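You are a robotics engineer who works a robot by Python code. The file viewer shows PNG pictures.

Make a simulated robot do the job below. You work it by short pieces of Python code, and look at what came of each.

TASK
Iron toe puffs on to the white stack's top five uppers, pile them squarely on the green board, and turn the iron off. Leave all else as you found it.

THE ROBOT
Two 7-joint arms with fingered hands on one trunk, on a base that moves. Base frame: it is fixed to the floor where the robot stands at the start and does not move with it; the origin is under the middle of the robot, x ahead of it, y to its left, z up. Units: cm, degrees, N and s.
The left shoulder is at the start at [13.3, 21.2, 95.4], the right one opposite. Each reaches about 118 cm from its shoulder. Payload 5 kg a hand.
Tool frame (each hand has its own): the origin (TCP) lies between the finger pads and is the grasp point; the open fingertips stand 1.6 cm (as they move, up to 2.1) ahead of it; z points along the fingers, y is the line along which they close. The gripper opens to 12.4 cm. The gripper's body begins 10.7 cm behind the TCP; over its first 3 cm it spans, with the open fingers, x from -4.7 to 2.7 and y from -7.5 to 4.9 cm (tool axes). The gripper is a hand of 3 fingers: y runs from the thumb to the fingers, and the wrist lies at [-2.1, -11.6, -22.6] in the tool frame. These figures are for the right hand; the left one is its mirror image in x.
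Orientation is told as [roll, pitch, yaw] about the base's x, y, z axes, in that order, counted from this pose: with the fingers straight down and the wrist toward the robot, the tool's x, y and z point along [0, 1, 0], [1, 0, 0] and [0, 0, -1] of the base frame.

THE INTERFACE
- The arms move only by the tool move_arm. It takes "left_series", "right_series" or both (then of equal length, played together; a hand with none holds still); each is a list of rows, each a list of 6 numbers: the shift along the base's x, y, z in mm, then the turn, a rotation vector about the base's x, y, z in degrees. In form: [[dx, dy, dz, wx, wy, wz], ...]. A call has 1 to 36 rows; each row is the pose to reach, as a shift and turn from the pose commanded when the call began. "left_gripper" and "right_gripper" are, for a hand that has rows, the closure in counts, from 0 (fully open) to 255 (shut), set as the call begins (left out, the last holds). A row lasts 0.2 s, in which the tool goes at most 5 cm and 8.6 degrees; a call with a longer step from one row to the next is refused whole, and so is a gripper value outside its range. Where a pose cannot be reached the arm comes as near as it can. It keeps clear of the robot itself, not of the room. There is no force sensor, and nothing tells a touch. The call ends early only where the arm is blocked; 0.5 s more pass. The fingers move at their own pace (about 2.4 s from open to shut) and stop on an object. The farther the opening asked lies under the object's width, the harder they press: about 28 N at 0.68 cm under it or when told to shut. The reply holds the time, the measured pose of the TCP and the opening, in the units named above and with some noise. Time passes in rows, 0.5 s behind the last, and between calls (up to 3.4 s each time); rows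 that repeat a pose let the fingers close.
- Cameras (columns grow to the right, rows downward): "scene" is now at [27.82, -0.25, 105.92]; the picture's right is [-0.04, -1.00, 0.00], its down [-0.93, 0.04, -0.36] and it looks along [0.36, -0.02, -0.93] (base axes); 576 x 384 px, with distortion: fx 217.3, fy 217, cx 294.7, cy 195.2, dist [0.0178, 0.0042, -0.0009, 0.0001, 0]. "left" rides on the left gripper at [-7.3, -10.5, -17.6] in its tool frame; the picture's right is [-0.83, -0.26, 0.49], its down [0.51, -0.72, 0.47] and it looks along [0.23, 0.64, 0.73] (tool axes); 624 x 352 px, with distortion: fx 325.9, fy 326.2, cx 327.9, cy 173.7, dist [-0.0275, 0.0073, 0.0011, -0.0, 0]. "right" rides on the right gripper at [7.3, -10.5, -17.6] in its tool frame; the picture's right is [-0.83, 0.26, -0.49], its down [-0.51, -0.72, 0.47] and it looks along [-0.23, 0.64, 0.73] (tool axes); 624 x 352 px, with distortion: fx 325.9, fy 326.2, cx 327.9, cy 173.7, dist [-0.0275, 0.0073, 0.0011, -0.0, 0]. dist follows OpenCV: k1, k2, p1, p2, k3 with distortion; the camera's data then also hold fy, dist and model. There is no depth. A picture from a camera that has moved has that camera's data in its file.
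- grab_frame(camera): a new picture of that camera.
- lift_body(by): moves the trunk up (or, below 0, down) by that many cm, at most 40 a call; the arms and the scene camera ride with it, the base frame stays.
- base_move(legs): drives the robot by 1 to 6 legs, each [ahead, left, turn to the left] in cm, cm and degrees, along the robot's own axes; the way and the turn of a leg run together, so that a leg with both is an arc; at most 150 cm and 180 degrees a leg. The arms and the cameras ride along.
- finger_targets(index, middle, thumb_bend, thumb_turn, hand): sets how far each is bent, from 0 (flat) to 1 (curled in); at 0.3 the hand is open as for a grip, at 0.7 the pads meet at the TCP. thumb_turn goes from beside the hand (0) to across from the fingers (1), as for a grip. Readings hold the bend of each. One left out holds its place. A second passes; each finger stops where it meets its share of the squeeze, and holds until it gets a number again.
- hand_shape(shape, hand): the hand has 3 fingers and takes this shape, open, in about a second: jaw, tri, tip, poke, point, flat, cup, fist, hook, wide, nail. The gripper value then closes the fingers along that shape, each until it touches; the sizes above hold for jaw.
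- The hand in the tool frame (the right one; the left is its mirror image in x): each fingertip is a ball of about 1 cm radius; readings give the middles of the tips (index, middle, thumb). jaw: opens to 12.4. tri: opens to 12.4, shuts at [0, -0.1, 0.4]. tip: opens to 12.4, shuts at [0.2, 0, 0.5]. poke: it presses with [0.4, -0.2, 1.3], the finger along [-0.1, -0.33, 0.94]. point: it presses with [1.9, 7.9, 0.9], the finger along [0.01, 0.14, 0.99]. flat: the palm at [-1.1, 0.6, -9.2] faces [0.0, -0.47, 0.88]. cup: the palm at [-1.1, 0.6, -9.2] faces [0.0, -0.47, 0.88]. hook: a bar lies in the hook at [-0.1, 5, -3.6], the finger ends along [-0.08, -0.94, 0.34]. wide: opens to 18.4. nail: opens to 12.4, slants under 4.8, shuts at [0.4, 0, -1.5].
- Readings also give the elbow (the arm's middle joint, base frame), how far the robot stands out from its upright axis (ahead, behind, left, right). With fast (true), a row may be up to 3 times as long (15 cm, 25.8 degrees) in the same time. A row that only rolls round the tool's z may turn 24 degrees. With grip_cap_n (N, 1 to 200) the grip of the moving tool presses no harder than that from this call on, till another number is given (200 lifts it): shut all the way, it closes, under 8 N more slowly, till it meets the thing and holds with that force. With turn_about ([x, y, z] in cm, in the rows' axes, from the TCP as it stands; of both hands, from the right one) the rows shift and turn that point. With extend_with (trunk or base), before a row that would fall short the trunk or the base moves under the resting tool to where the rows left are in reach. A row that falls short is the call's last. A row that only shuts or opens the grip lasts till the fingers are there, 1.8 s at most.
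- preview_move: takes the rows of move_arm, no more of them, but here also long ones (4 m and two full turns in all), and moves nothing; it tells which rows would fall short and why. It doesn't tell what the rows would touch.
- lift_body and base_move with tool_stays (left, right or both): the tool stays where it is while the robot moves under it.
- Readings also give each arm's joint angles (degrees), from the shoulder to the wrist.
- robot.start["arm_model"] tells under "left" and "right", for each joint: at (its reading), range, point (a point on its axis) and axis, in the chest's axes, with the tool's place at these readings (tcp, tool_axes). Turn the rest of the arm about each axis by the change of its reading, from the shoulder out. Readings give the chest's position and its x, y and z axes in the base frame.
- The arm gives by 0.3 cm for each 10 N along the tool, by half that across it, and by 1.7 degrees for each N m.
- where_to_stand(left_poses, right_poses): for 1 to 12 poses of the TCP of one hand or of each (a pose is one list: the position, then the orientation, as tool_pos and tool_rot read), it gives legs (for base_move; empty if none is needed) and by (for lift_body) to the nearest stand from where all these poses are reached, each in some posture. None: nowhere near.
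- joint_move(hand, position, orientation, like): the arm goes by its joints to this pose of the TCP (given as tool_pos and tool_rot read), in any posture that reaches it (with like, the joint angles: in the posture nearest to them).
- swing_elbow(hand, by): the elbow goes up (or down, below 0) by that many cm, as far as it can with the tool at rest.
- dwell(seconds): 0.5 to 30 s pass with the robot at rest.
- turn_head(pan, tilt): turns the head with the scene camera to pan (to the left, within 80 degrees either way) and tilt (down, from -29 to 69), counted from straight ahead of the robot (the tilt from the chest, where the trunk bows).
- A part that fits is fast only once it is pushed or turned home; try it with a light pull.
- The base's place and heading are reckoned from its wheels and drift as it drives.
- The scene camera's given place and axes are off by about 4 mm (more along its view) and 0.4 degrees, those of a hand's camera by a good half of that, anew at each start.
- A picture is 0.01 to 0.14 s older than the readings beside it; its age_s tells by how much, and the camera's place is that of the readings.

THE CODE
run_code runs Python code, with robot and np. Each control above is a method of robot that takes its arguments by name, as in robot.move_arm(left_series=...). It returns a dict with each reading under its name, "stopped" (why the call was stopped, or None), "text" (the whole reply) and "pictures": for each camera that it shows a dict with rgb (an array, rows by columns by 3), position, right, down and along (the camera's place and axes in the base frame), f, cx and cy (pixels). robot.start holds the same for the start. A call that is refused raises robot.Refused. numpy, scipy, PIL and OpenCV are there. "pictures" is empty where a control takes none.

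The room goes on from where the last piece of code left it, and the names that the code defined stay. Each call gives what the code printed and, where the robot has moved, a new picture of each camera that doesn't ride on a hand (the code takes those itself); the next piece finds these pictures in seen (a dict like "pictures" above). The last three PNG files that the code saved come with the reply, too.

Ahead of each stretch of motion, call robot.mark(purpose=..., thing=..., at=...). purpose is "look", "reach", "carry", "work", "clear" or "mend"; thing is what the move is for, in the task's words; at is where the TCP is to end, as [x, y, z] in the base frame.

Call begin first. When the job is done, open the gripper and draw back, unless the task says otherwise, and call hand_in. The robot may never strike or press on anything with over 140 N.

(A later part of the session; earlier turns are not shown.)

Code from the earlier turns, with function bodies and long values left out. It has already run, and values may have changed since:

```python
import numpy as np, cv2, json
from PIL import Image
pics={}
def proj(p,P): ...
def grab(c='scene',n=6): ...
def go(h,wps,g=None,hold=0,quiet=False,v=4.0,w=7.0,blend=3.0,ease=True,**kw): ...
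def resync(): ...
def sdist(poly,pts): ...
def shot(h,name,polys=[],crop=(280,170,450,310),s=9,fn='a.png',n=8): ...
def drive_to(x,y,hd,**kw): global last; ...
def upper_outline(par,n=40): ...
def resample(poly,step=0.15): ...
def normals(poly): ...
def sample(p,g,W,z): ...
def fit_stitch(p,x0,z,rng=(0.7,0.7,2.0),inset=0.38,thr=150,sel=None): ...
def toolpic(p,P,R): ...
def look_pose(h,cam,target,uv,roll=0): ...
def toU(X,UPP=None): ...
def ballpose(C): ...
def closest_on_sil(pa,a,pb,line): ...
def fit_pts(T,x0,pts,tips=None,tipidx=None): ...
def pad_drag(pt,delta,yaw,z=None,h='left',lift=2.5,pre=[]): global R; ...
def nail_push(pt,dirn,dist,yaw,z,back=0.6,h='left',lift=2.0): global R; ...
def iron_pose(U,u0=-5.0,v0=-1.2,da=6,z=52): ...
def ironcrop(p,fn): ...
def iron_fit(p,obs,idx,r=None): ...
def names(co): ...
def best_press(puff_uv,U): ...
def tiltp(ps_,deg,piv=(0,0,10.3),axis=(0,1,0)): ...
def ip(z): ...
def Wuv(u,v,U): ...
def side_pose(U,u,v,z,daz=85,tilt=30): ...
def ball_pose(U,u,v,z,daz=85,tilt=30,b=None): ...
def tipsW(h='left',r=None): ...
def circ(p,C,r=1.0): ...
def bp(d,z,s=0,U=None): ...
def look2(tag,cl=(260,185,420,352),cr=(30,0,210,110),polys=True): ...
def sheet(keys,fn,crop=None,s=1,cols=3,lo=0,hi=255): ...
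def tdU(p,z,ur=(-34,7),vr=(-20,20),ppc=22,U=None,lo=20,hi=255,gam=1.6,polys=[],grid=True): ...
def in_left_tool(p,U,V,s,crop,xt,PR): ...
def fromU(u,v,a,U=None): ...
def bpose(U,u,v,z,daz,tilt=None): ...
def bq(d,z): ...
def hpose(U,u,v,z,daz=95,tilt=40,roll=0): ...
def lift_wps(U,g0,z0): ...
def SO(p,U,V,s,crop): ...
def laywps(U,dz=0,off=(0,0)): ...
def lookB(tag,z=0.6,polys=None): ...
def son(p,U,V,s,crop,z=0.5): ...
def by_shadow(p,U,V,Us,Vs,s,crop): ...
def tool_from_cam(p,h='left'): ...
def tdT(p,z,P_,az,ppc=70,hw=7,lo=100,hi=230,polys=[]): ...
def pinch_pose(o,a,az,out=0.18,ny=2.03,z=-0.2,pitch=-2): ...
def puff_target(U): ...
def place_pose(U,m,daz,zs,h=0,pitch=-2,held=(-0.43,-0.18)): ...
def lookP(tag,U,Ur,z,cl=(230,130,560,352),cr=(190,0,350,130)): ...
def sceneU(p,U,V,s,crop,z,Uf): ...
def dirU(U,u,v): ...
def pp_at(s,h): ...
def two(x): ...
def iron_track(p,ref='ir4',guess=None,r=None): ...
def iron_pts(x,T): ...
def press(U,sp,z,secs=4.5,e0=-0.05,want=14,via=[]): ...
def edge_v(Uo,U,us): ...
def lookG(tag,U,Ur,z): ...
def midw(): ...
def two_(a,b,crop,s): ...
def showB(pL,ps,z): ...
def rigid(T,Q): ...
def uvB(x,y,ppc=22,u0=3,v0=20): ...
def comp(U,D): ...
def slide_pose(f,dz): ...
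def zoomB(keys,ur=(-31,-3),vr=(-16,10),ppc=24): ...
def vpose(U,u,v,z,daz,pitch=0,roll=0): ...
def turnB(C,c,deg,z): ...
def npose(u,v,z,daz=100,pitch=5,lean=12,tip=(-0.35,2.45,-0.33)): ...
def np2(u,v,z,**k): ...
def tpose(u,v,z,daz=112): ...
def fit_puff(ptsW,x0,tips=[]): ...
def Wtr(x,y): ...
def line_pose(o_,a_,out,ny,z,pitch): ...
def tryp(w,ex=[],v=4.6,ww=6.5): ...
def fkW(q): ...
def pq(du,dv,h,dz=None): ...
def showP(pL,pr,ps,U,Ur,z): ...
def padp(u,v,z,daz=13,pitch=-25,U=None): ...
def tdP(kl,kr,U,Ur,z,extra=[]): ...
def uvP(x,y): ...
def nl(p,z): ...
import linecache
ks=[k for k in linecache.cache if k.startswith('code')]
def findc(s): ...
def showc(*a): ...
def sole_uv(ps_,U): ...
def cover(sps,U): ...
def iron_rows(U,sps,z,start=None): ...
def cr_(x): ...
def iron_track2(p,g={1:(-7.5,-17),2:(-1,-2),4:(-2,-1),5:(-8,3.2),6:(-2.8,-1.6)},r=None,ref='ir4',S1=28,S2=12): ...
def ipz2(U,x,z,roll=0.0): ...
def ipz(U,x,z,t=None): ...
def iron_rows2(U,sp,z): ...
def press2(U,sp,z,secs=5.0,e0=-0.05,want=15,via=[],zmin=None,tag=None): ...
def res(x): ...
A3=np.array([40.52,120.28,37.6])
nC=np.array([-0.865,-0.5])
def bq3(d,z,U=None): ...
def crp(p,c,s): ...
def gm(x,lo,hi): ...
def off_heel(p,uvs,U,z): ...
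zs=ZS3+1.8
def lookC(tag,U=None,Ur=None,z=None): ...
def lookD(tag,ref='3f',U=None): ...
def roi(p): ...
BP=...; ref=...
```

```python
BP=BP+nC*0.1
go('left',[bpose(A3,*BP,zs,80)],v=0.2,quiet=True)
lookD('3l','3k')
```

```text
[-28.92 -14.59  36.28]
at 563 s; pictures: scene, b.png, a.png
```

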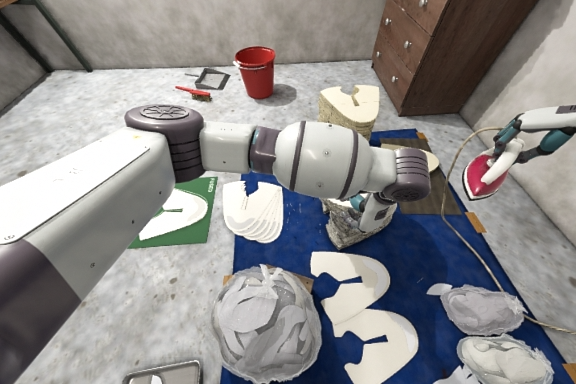

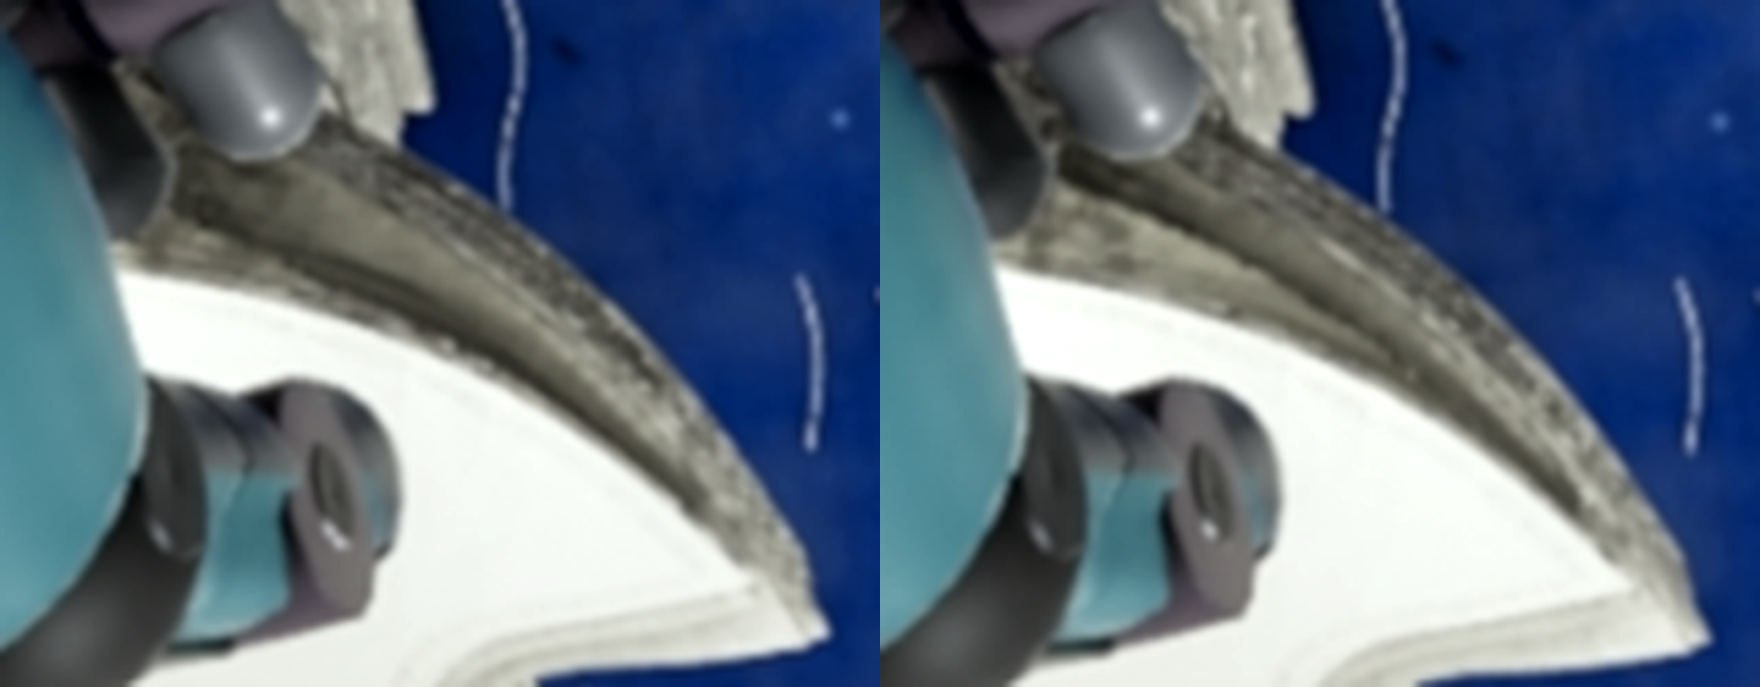

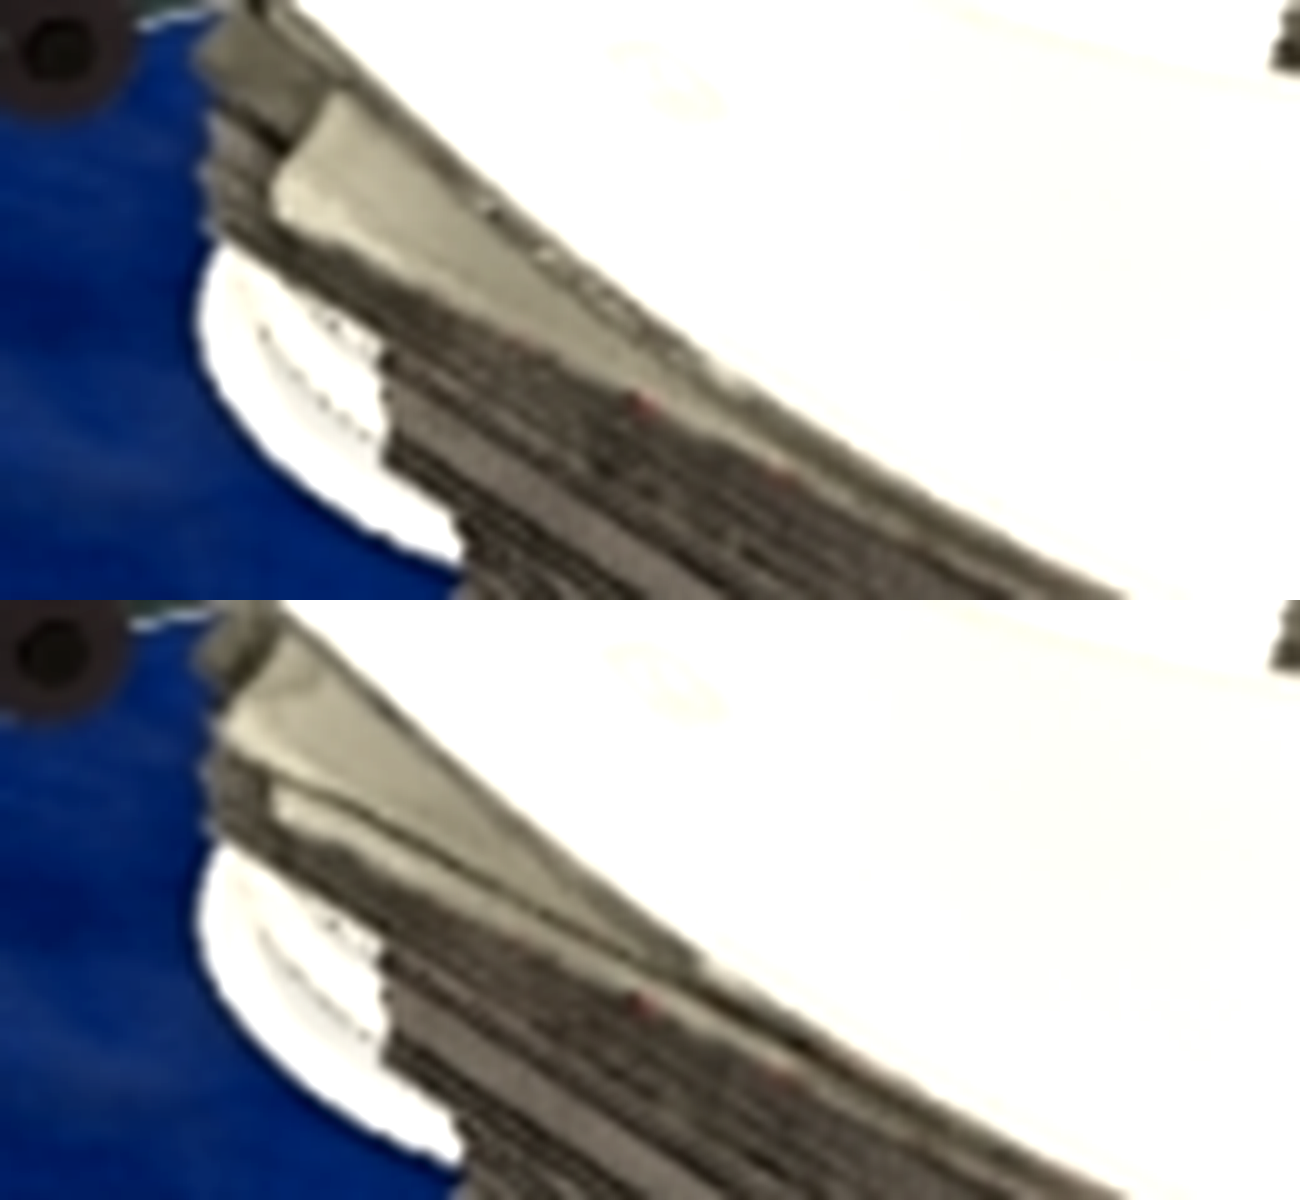

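```python
pr=grab('right',60); pics['rk3l']=pr; pL=grab('left',40); pics['k3l']=pL
Image.fromarray(np.vstack([gm(crp(pics[k],(85,0,185,52),15),40,210) for k in ('rk3k','rk3l')])).save('a.png')
Image.fromarray(np.vstack([gm(crp(pics[k],(295,215,435,315),9),30,190) for k in ('k3k','k3l')])).save('b.png')
Image.fromarray(np.vstack([gm(crp(pics[k],(170,45,330,115),10),40,250) for k in ('rk3b','rk3l')])).save('c.png')
```

```text
at 563 s; pictures: a.png, b.png, c.png
```

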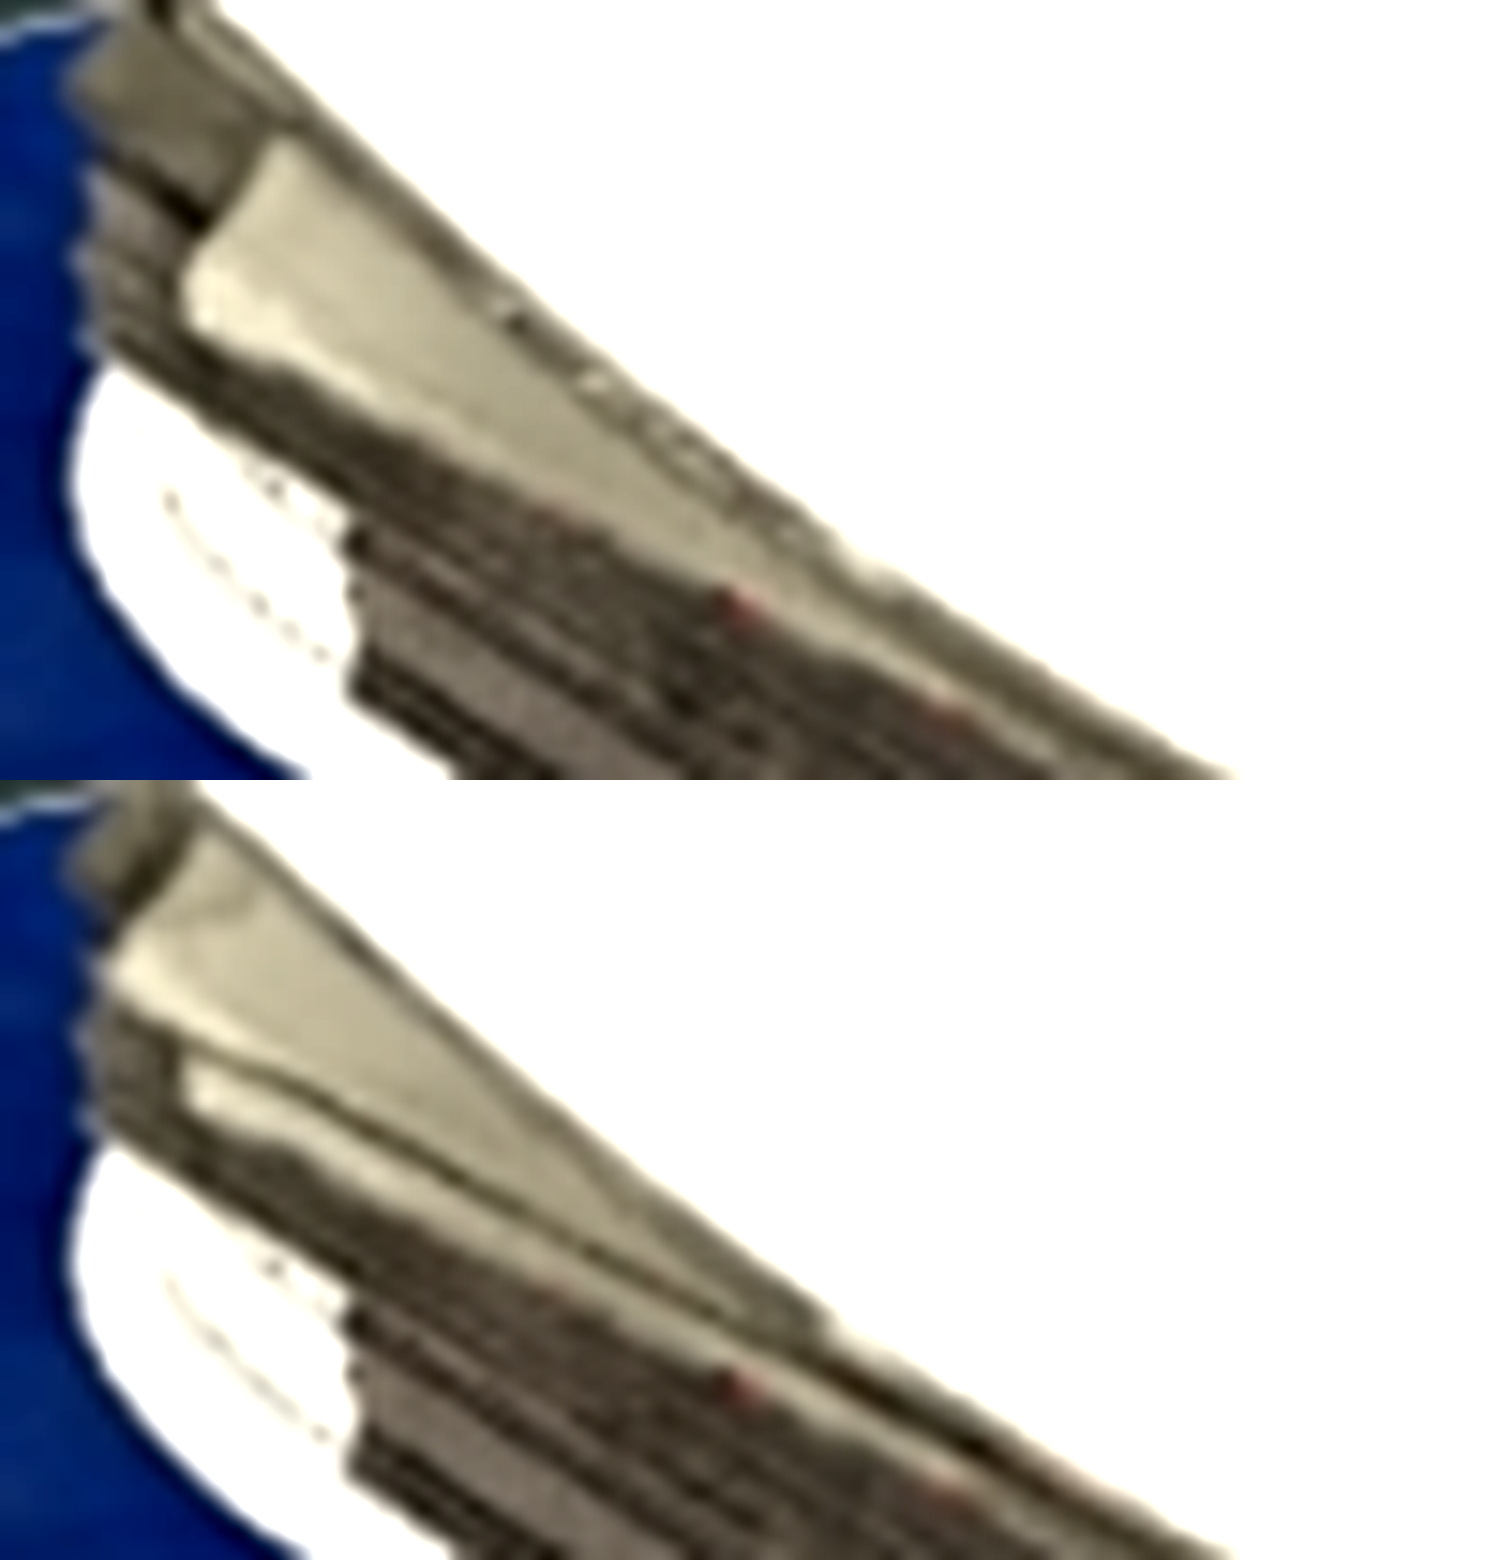

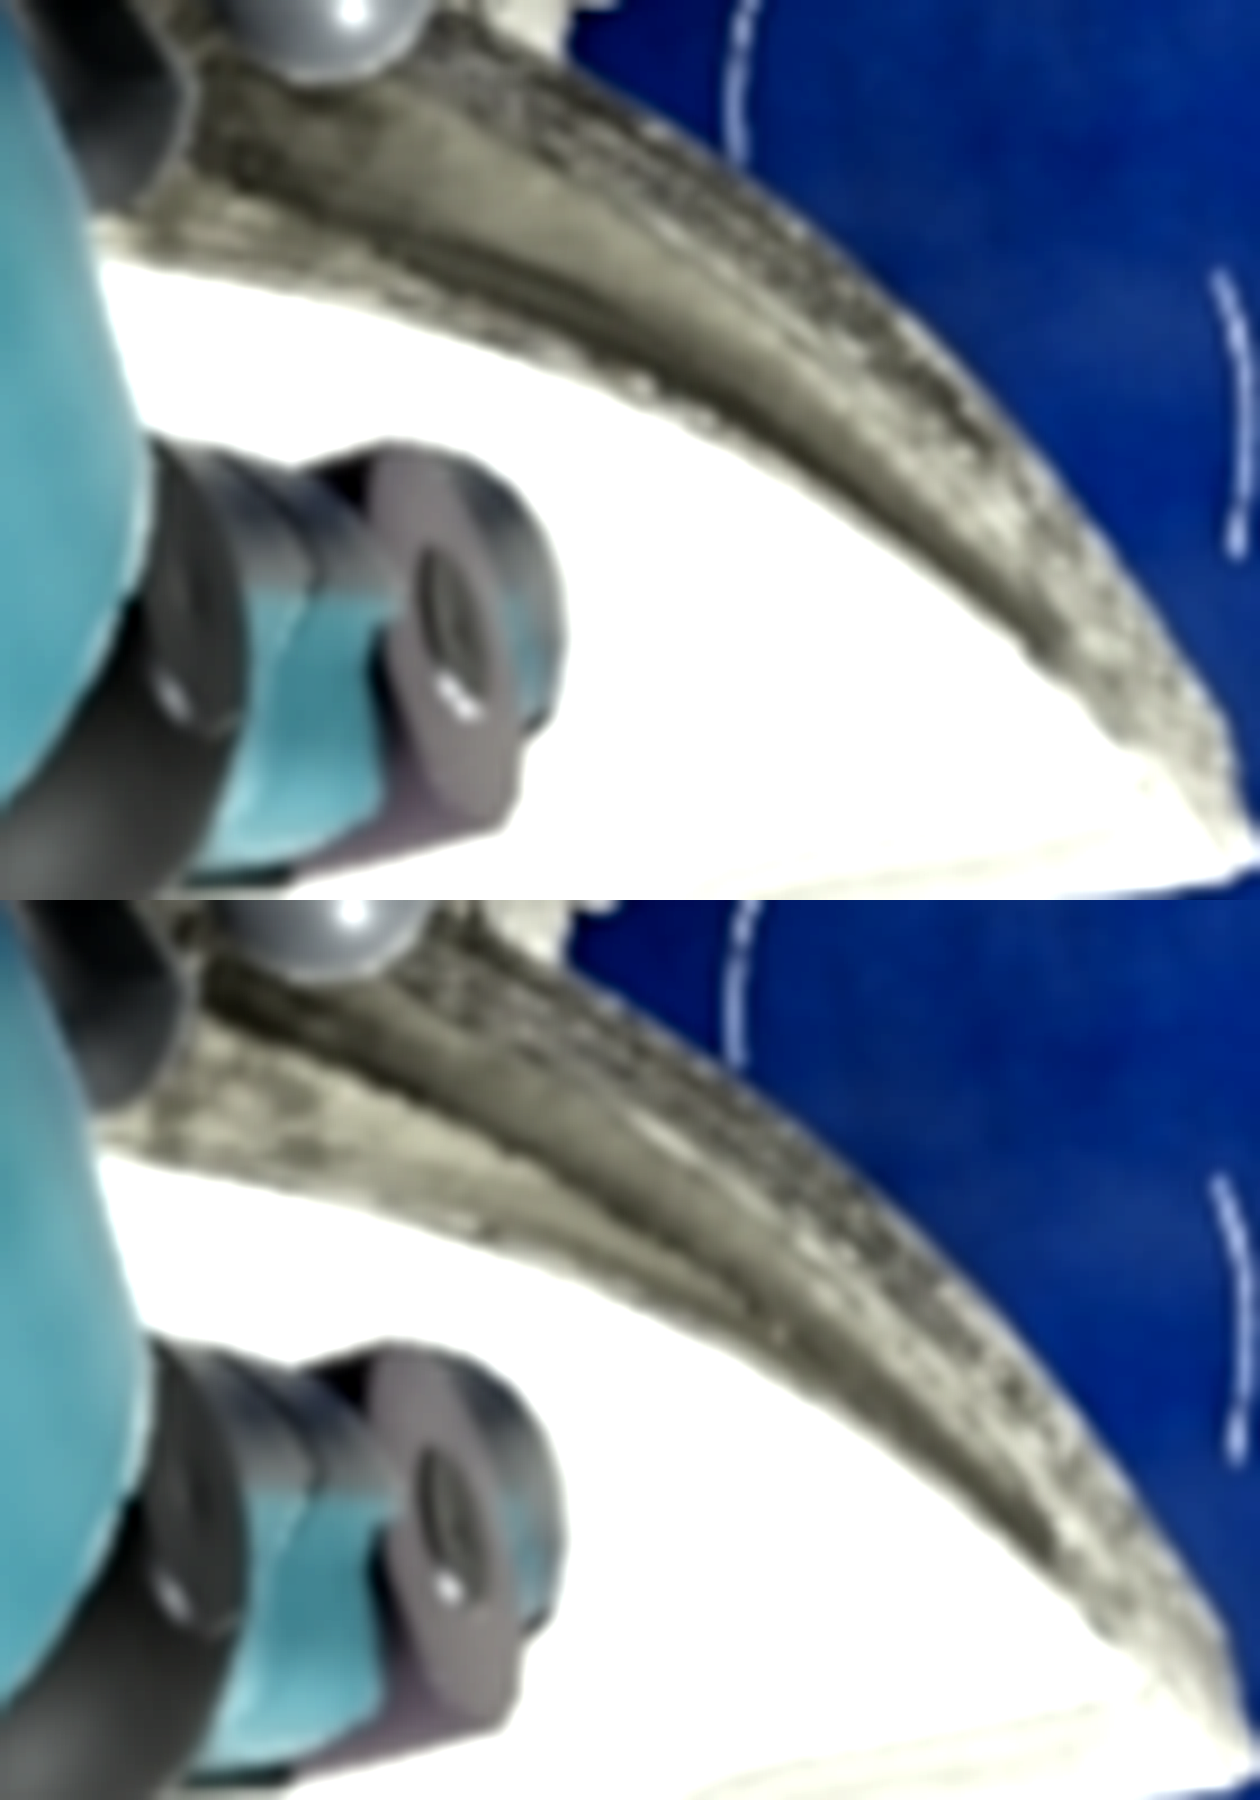

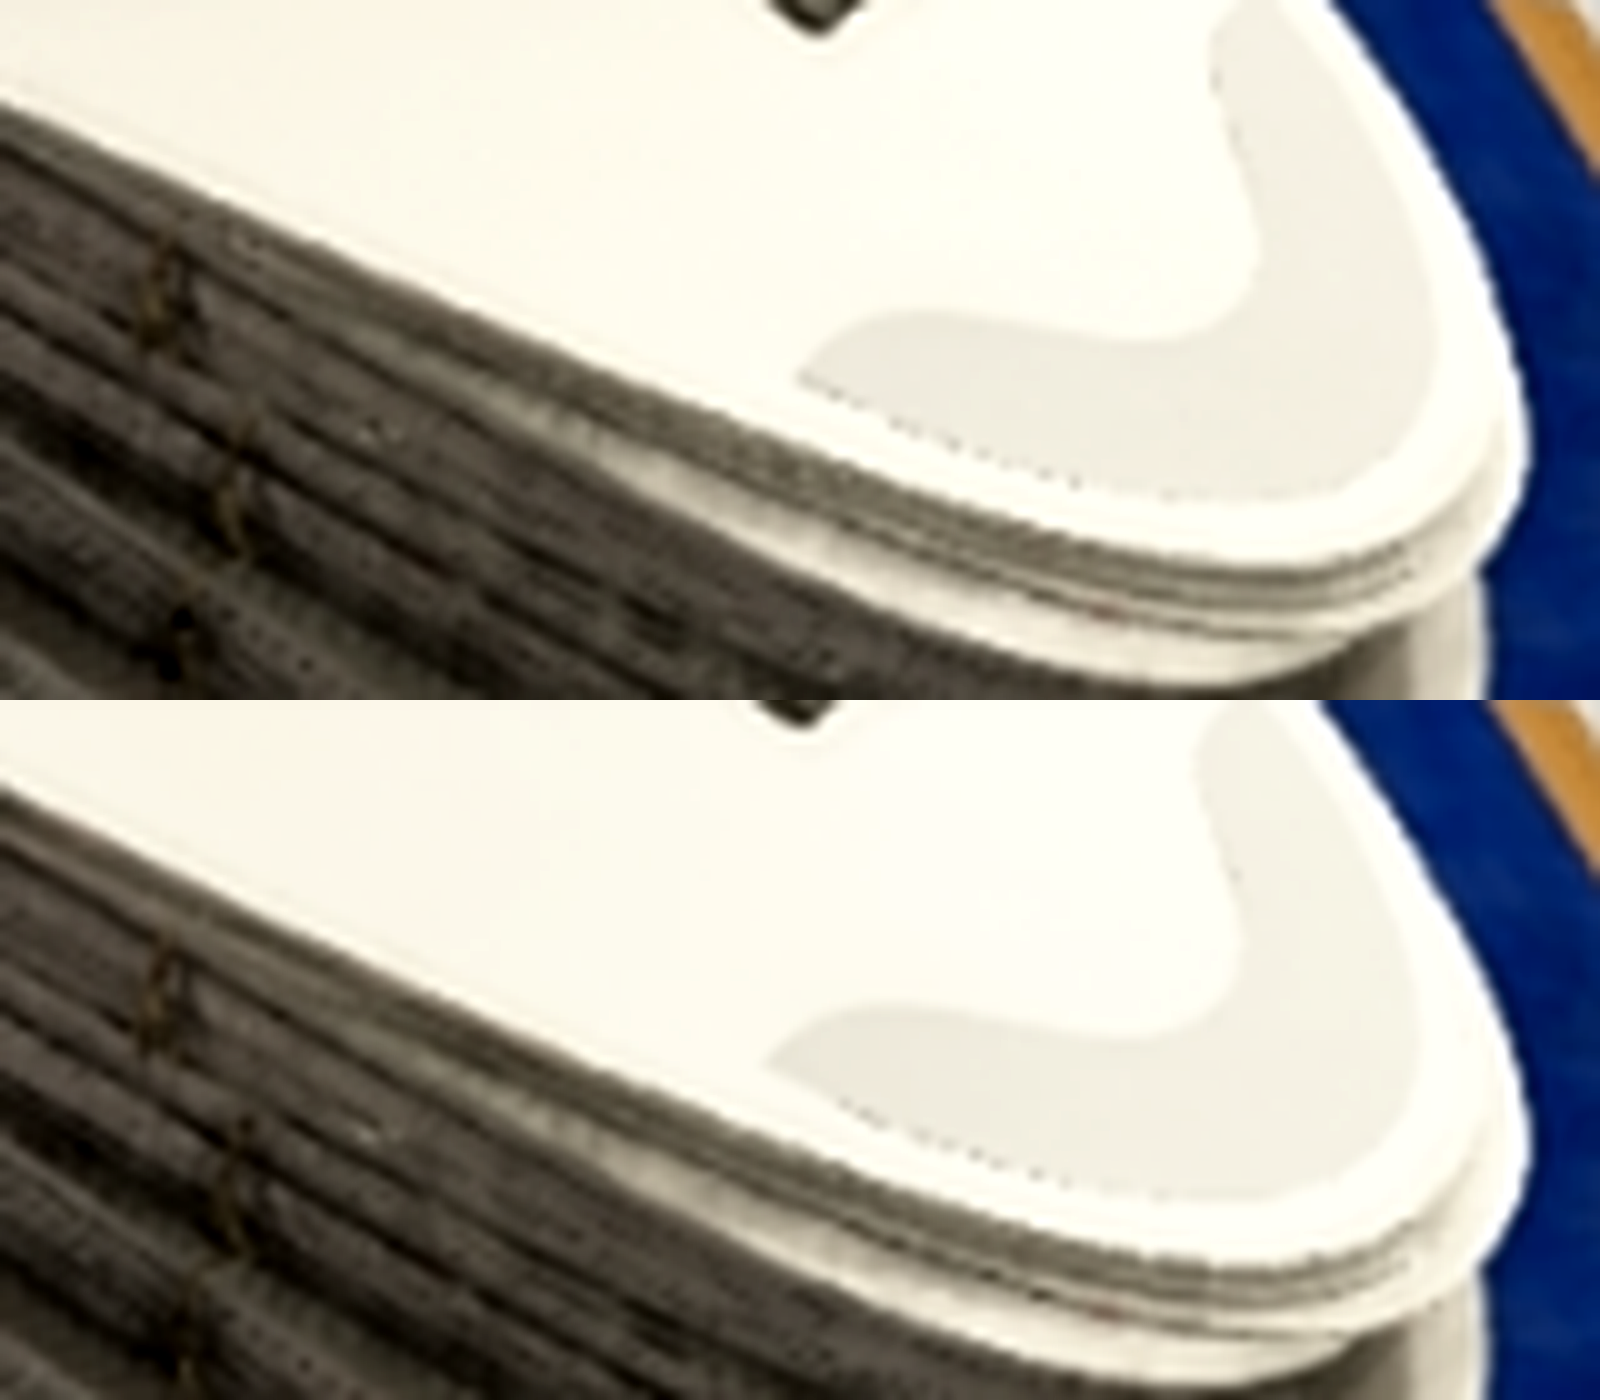

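```python
C=np.r_[Wuv(0.3,-3,A3),34.2]; out=[]
for k,p in pics.items():
    try:
        uv=proj(p,C)[0]; H,W=p['rgb'].shape[:2]; d=np.array(p['position'])-C
        if 20<uv[0]<W-20 and 15<uv[1]<H-15 and np.linalg.norm(d)<42 and np.dot(-d,p['along'])>0:
            q=toU(np.array(p['position']),A3); out.append((round(float(np.linalg.norm(d))),k,[int(v) for v in uv],[int(v) for v in q]))
    except Exception as e: pass
print(out)
```

```text
[(27, 'l33', [273, 209], [-18, -8, 52]), (27, 'l34', [267, 203], [-19, -8, 52]), (36, 'l35', [370, 152], [-23, 0, 61]), (40, 'r36', [299, 179], [-2, -38, 51]), (40, 'r37', [299, 179], [-2, -38, 51]), (30, 'l37', [288, 240], [-19, -6, 56]), (40, 'r38', [299, 179], [-2, -38, 51]), (29, 'l38', [274, 220], [-20, -5, 54]), (40, 'r39', [299, 179], [-2, -38, 51]), (28, 'l39', [272, 233], [-19, -6, 54]), (40, 'r40', [299, 179], [-2, -38, 51]), (32, 'l40', [310, 259], [-26, -2, 51]), (40, 'r41', [299, 179], [-2, -38, 51]), (30, 'l41', [291, 229], [-26, -1, 47]), (40, 'r42', [299, 179], [-2, -38, 51]), (30, 'l42', [294, 232], [-25, -1, 47]), (40, 'r43', [299, 179], [-2, -38, 51]), (40, 'r44', [299, 179], [-2, -38, 51]), (39, 'l44', [357, 146], [-25, 1, 62]), (40, 'r45', [299, 179], [-2, -38, 51]), (32, 'l45', [365, 192], [-26, 5, 50]), (40, 'r46', [299, 179], [-2, -38, 51]), (32, 'l46', [363, 189], [-26, 5, 49]), (40, 'r47', [299, 179], [-2, -38, 51]), (34, 'l47', [376, 167], [-29, 1, 49]), (38, 'ir4', [278, 218], [-18, 3, 66]), (35, 'pr1', [308, 212], [-19, 3, 61]), (41, 'u6', [214, 327], [-27, -13, 62]), (31, 'u15', [235, 287], [-16, -13, 58]), (31, 'u16', [235, 291], [-16, -13, 57]), (27, 'p1', [311, 228], [-17, -5, 55]), (25, 'p2', [293, 207], [-17, -5, 51]), (25, 'p3', [293, 207], [-17, -5, 51]), (29, 'p4', [325, 231], [-17, -5, 56]), (35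, 'ri2a', [280, 222], [-17, 1, 64]), (33, 'pr2a', [287, 211], [-18, 1, 60]), (34, 'pr2b', [329, 249], [-19, 5, 61]), (31, 'g2', [243, 290], [-15, -14, 57]), (30, 'c2', [240, 292], [-15, -14, 57]), (26, 'p31', [409, 218], [-10, -9, 56]), (25, 'p32', [427, 206], [-8, -11, 55]), (21, 'p33', [398, 203], [-6, -11, 51]), (26, 'p34', [425, 238], [-6, -11, 57]), (24, 'p35', [390, 196], [-19, -10, 47]), (24, 'p36', [391, 200], [-19, -4, 47]), (21, 'p37', [472, 202], [-8, -16, 47]), (22, 'p38', [459, 177], [-9, -17, 47]), (20, 'p39', [466, 195], [-8, -16, 46]), (30, 'p40', [500, 205], [-16, -14, 55]), (35, 'ri3a', [279, 236], [-16, 4, 63]), (32, 'pr3a', [286, 226], [-16, 4, 60]), (33, 'pr3b', [324, 265], [-17, 7, 60]), (36, 'ri3c', [300, 235], [-19, 5, 63]), (34, 'pr3c', [317, 226], [-19, 5, 60]), (36, 'ri3d', [346, 299], [-20, 5, 62]), (34, 'pr3d', [366, 317], [-20, 4, 59]), (29, 'g3', [248, 269], [-14, -11, 57])]
at 563 s; pictures: none, as the robot has not moved
```

```python
Image.fromarray(np.hstack([gm(crp(pics['p39'],(440,165,560,300),7),90,240),gm(crp(pics['p37'],(445,172,565,307),7),90,240)])).save('a.png')
Image.fromarray(np.vstack([gm(crp(pics['r40'],(190,120,340,215),9),40,255),gm(crp(pics['r47'],(190,120,340,215),9),40,255)])).save('b.png')
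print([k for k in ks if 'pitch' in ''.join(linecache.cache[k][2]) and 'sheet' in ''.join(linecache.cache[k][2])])
```

```text
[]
at 563 s; pictures: a.png, b.png
```

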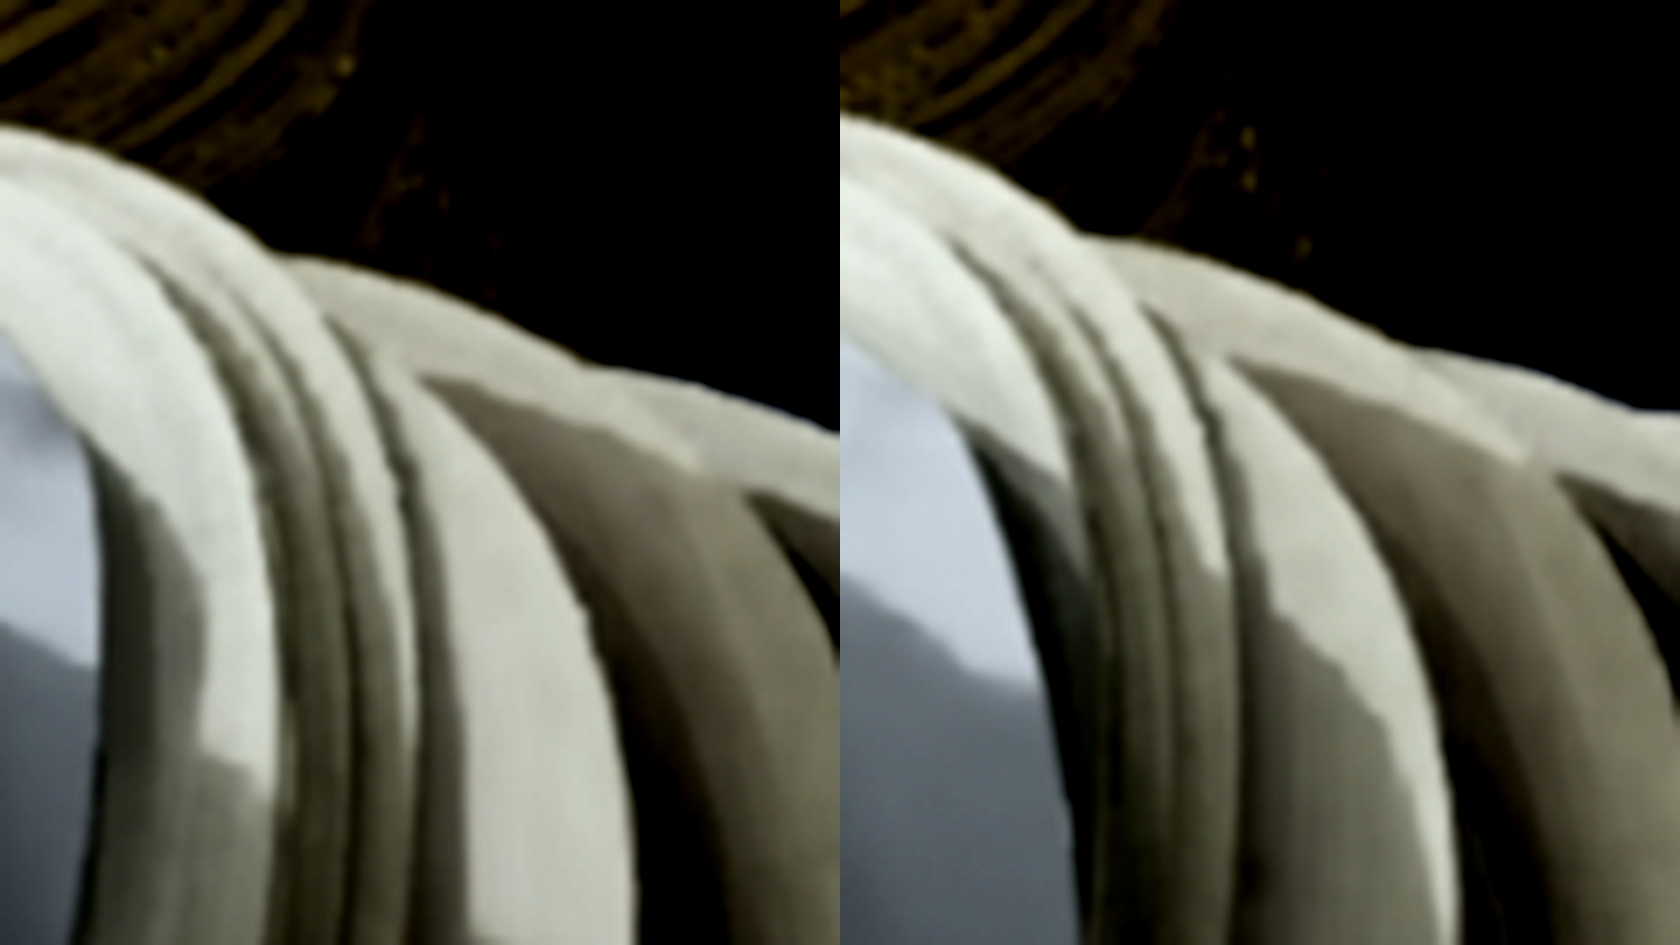

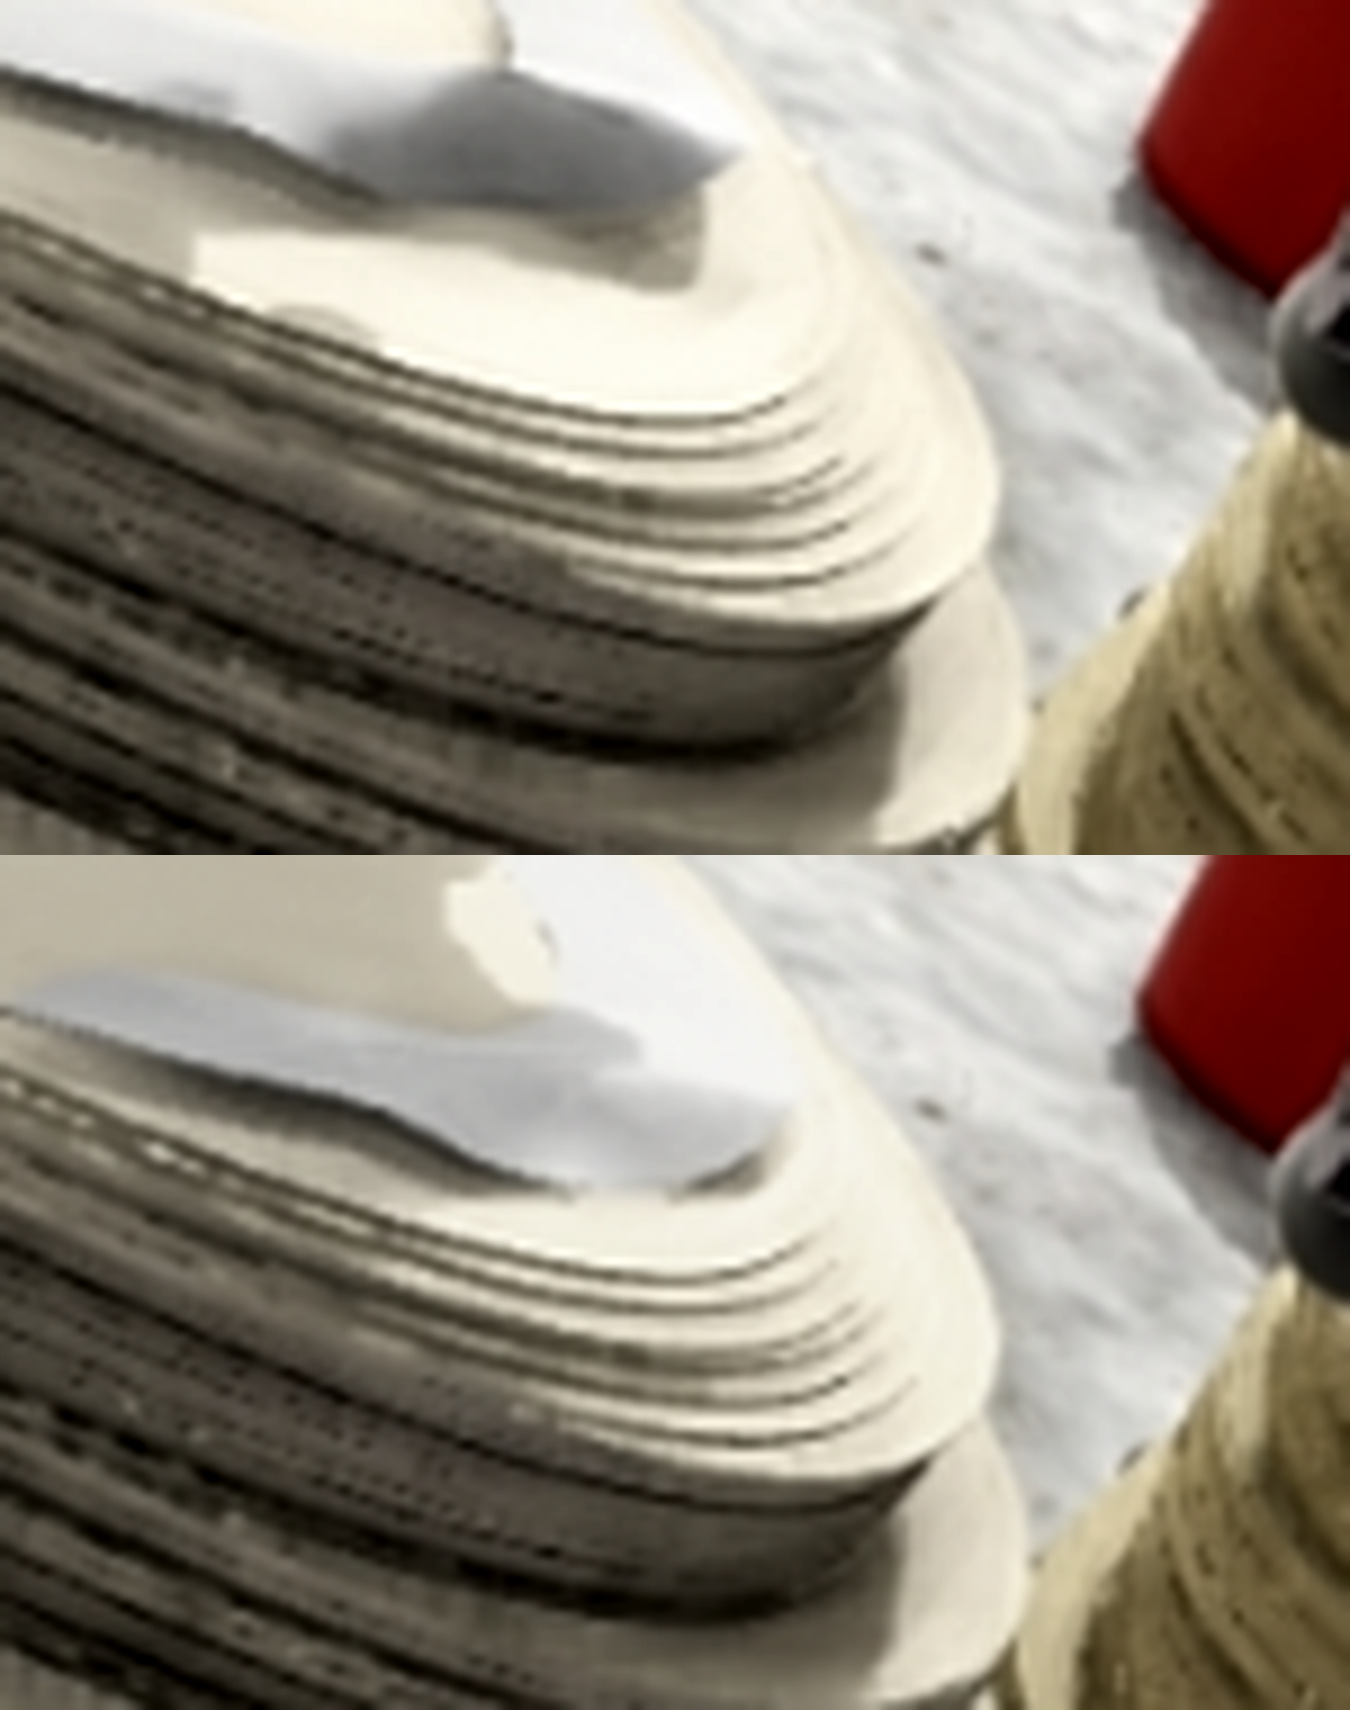

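```python
def roi(p): return p['rgb'][2:36,90:135].astype(float).mean(2)
ref=pics['rk3l']
for i in range(4):
    BP=BP+nC*0.08
    go('left',[bpose(A3,*BP,zs,80)],v=0.2,quiet=True)
    p=grab('right',12); d=np.abs(roi(p)-roi(ref)); print(i,np.round(BP,2),round(d.mean(),1),round(np.percentile(d,95),1)); ref=p
    if np.percentile(d,95)>25: break
lookD('3m','3l')
```

```text
0 [-29.15 -14.74] 5.2 21.2
1 [-29.22 -14.78] 2.2 6.3
2 [-29.29 -14.82] 13.4 64.0
[-29.16 -14.7   36.25]
at 565 s; pictures: scene, b.png, a.png
```

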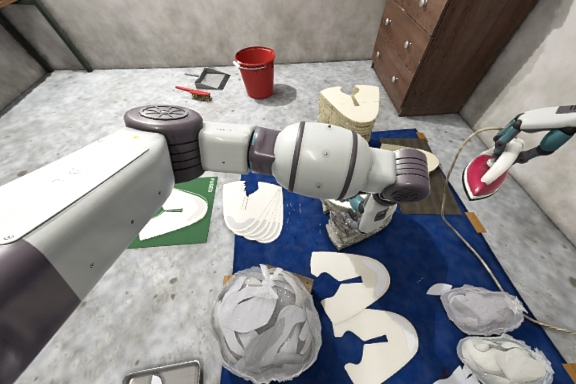

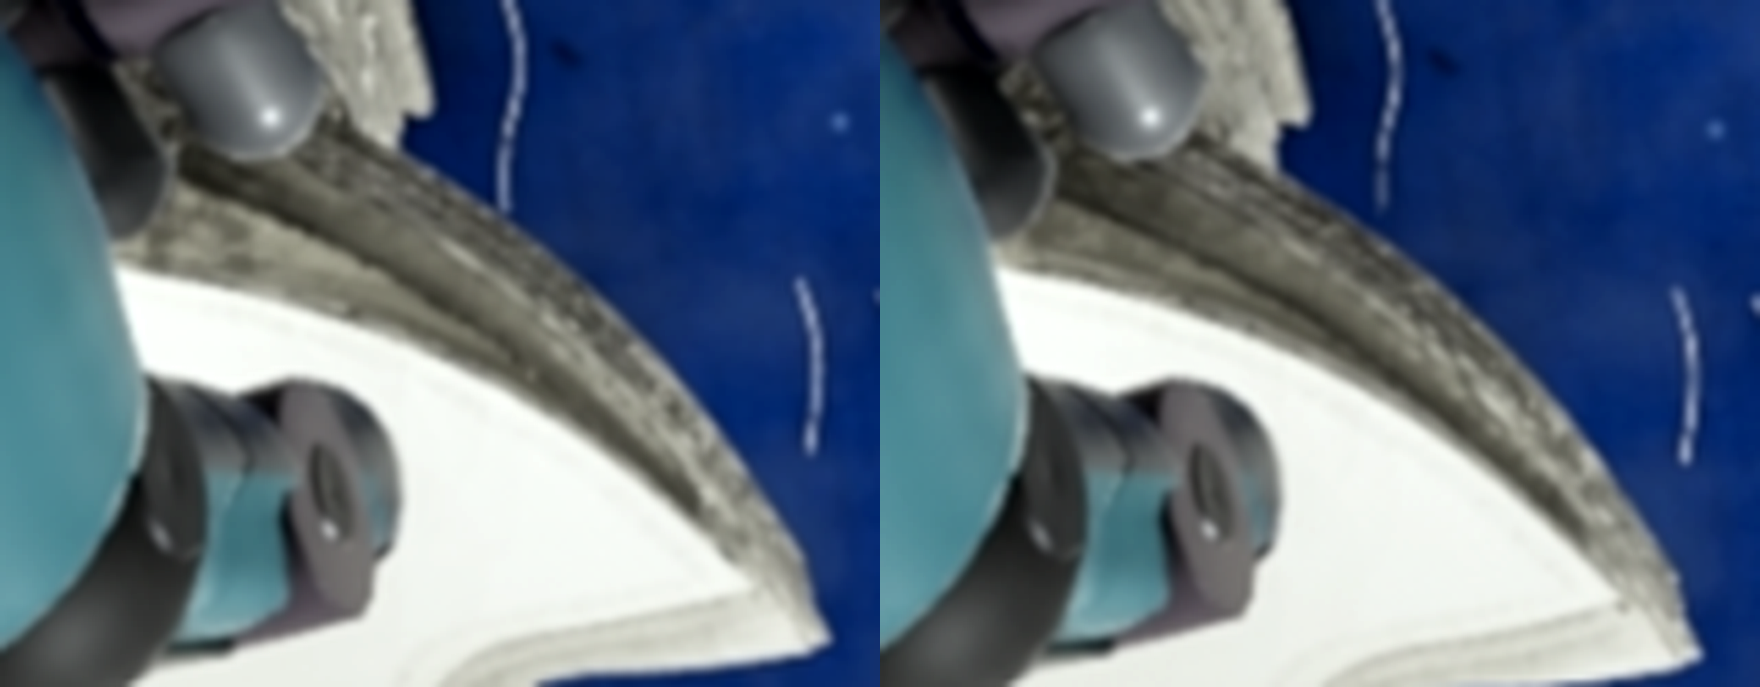

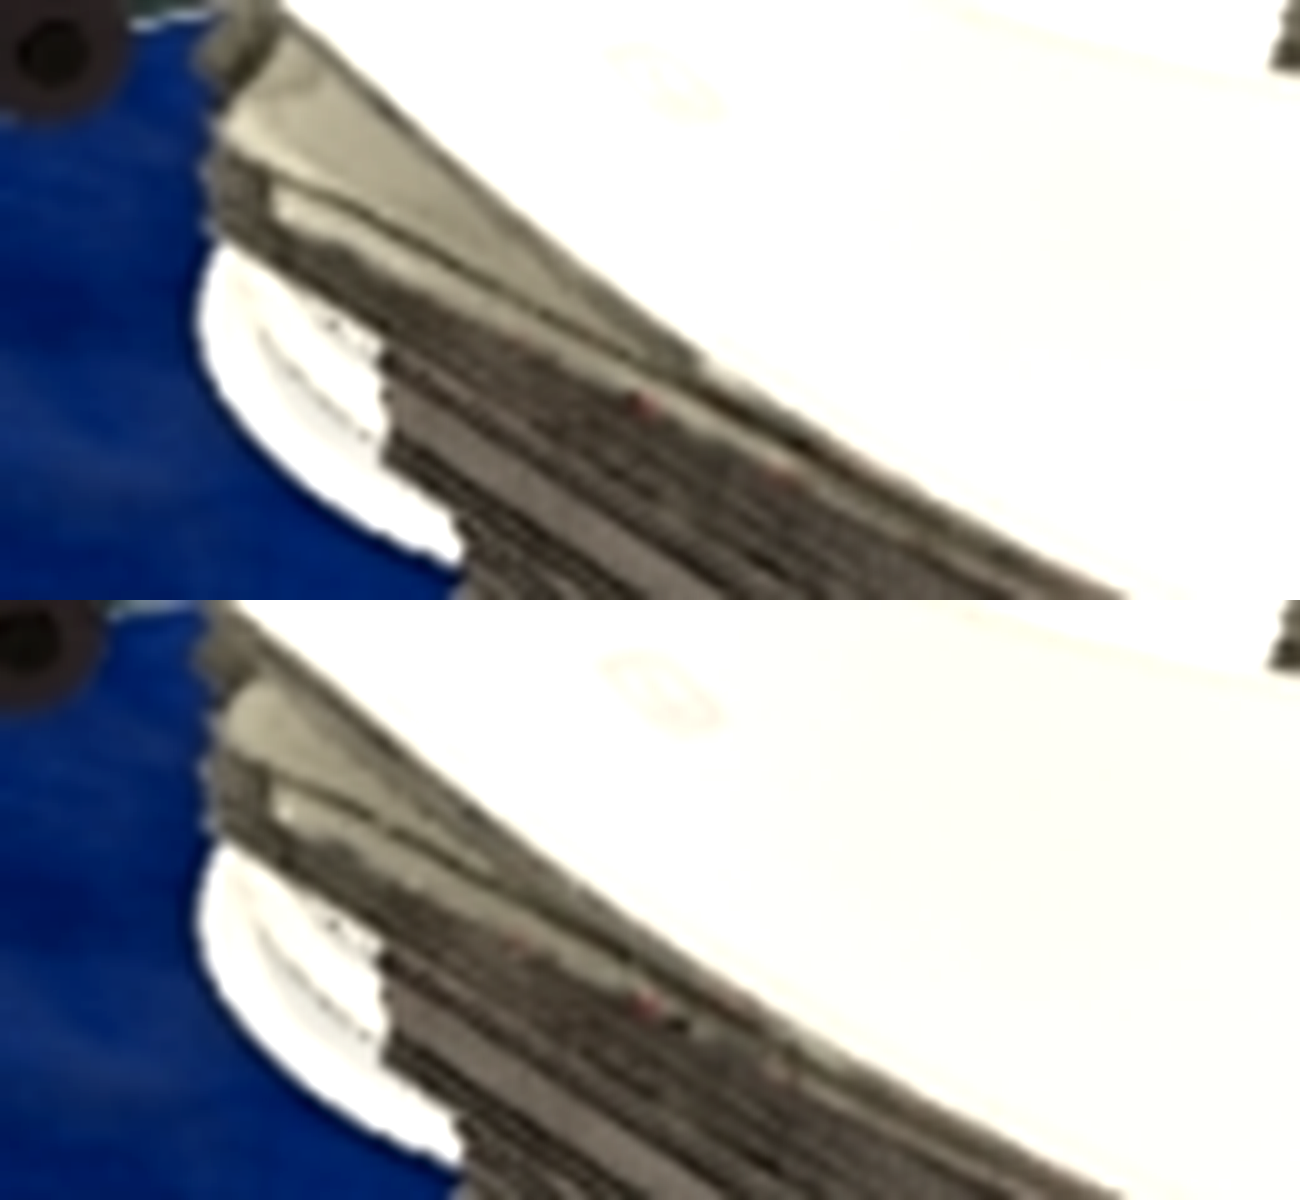

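```python
lookD('3n','3m')
Image.fromarray(np.vstack([gm(crp(pics[k],(85,0,185,52),15),40,210) for k in ('rk3m','rk3n')])).save('a.png')
```

```text
[-29.16 -14.7   36.25]
at 565 s; pictures: b.png, a.png
```

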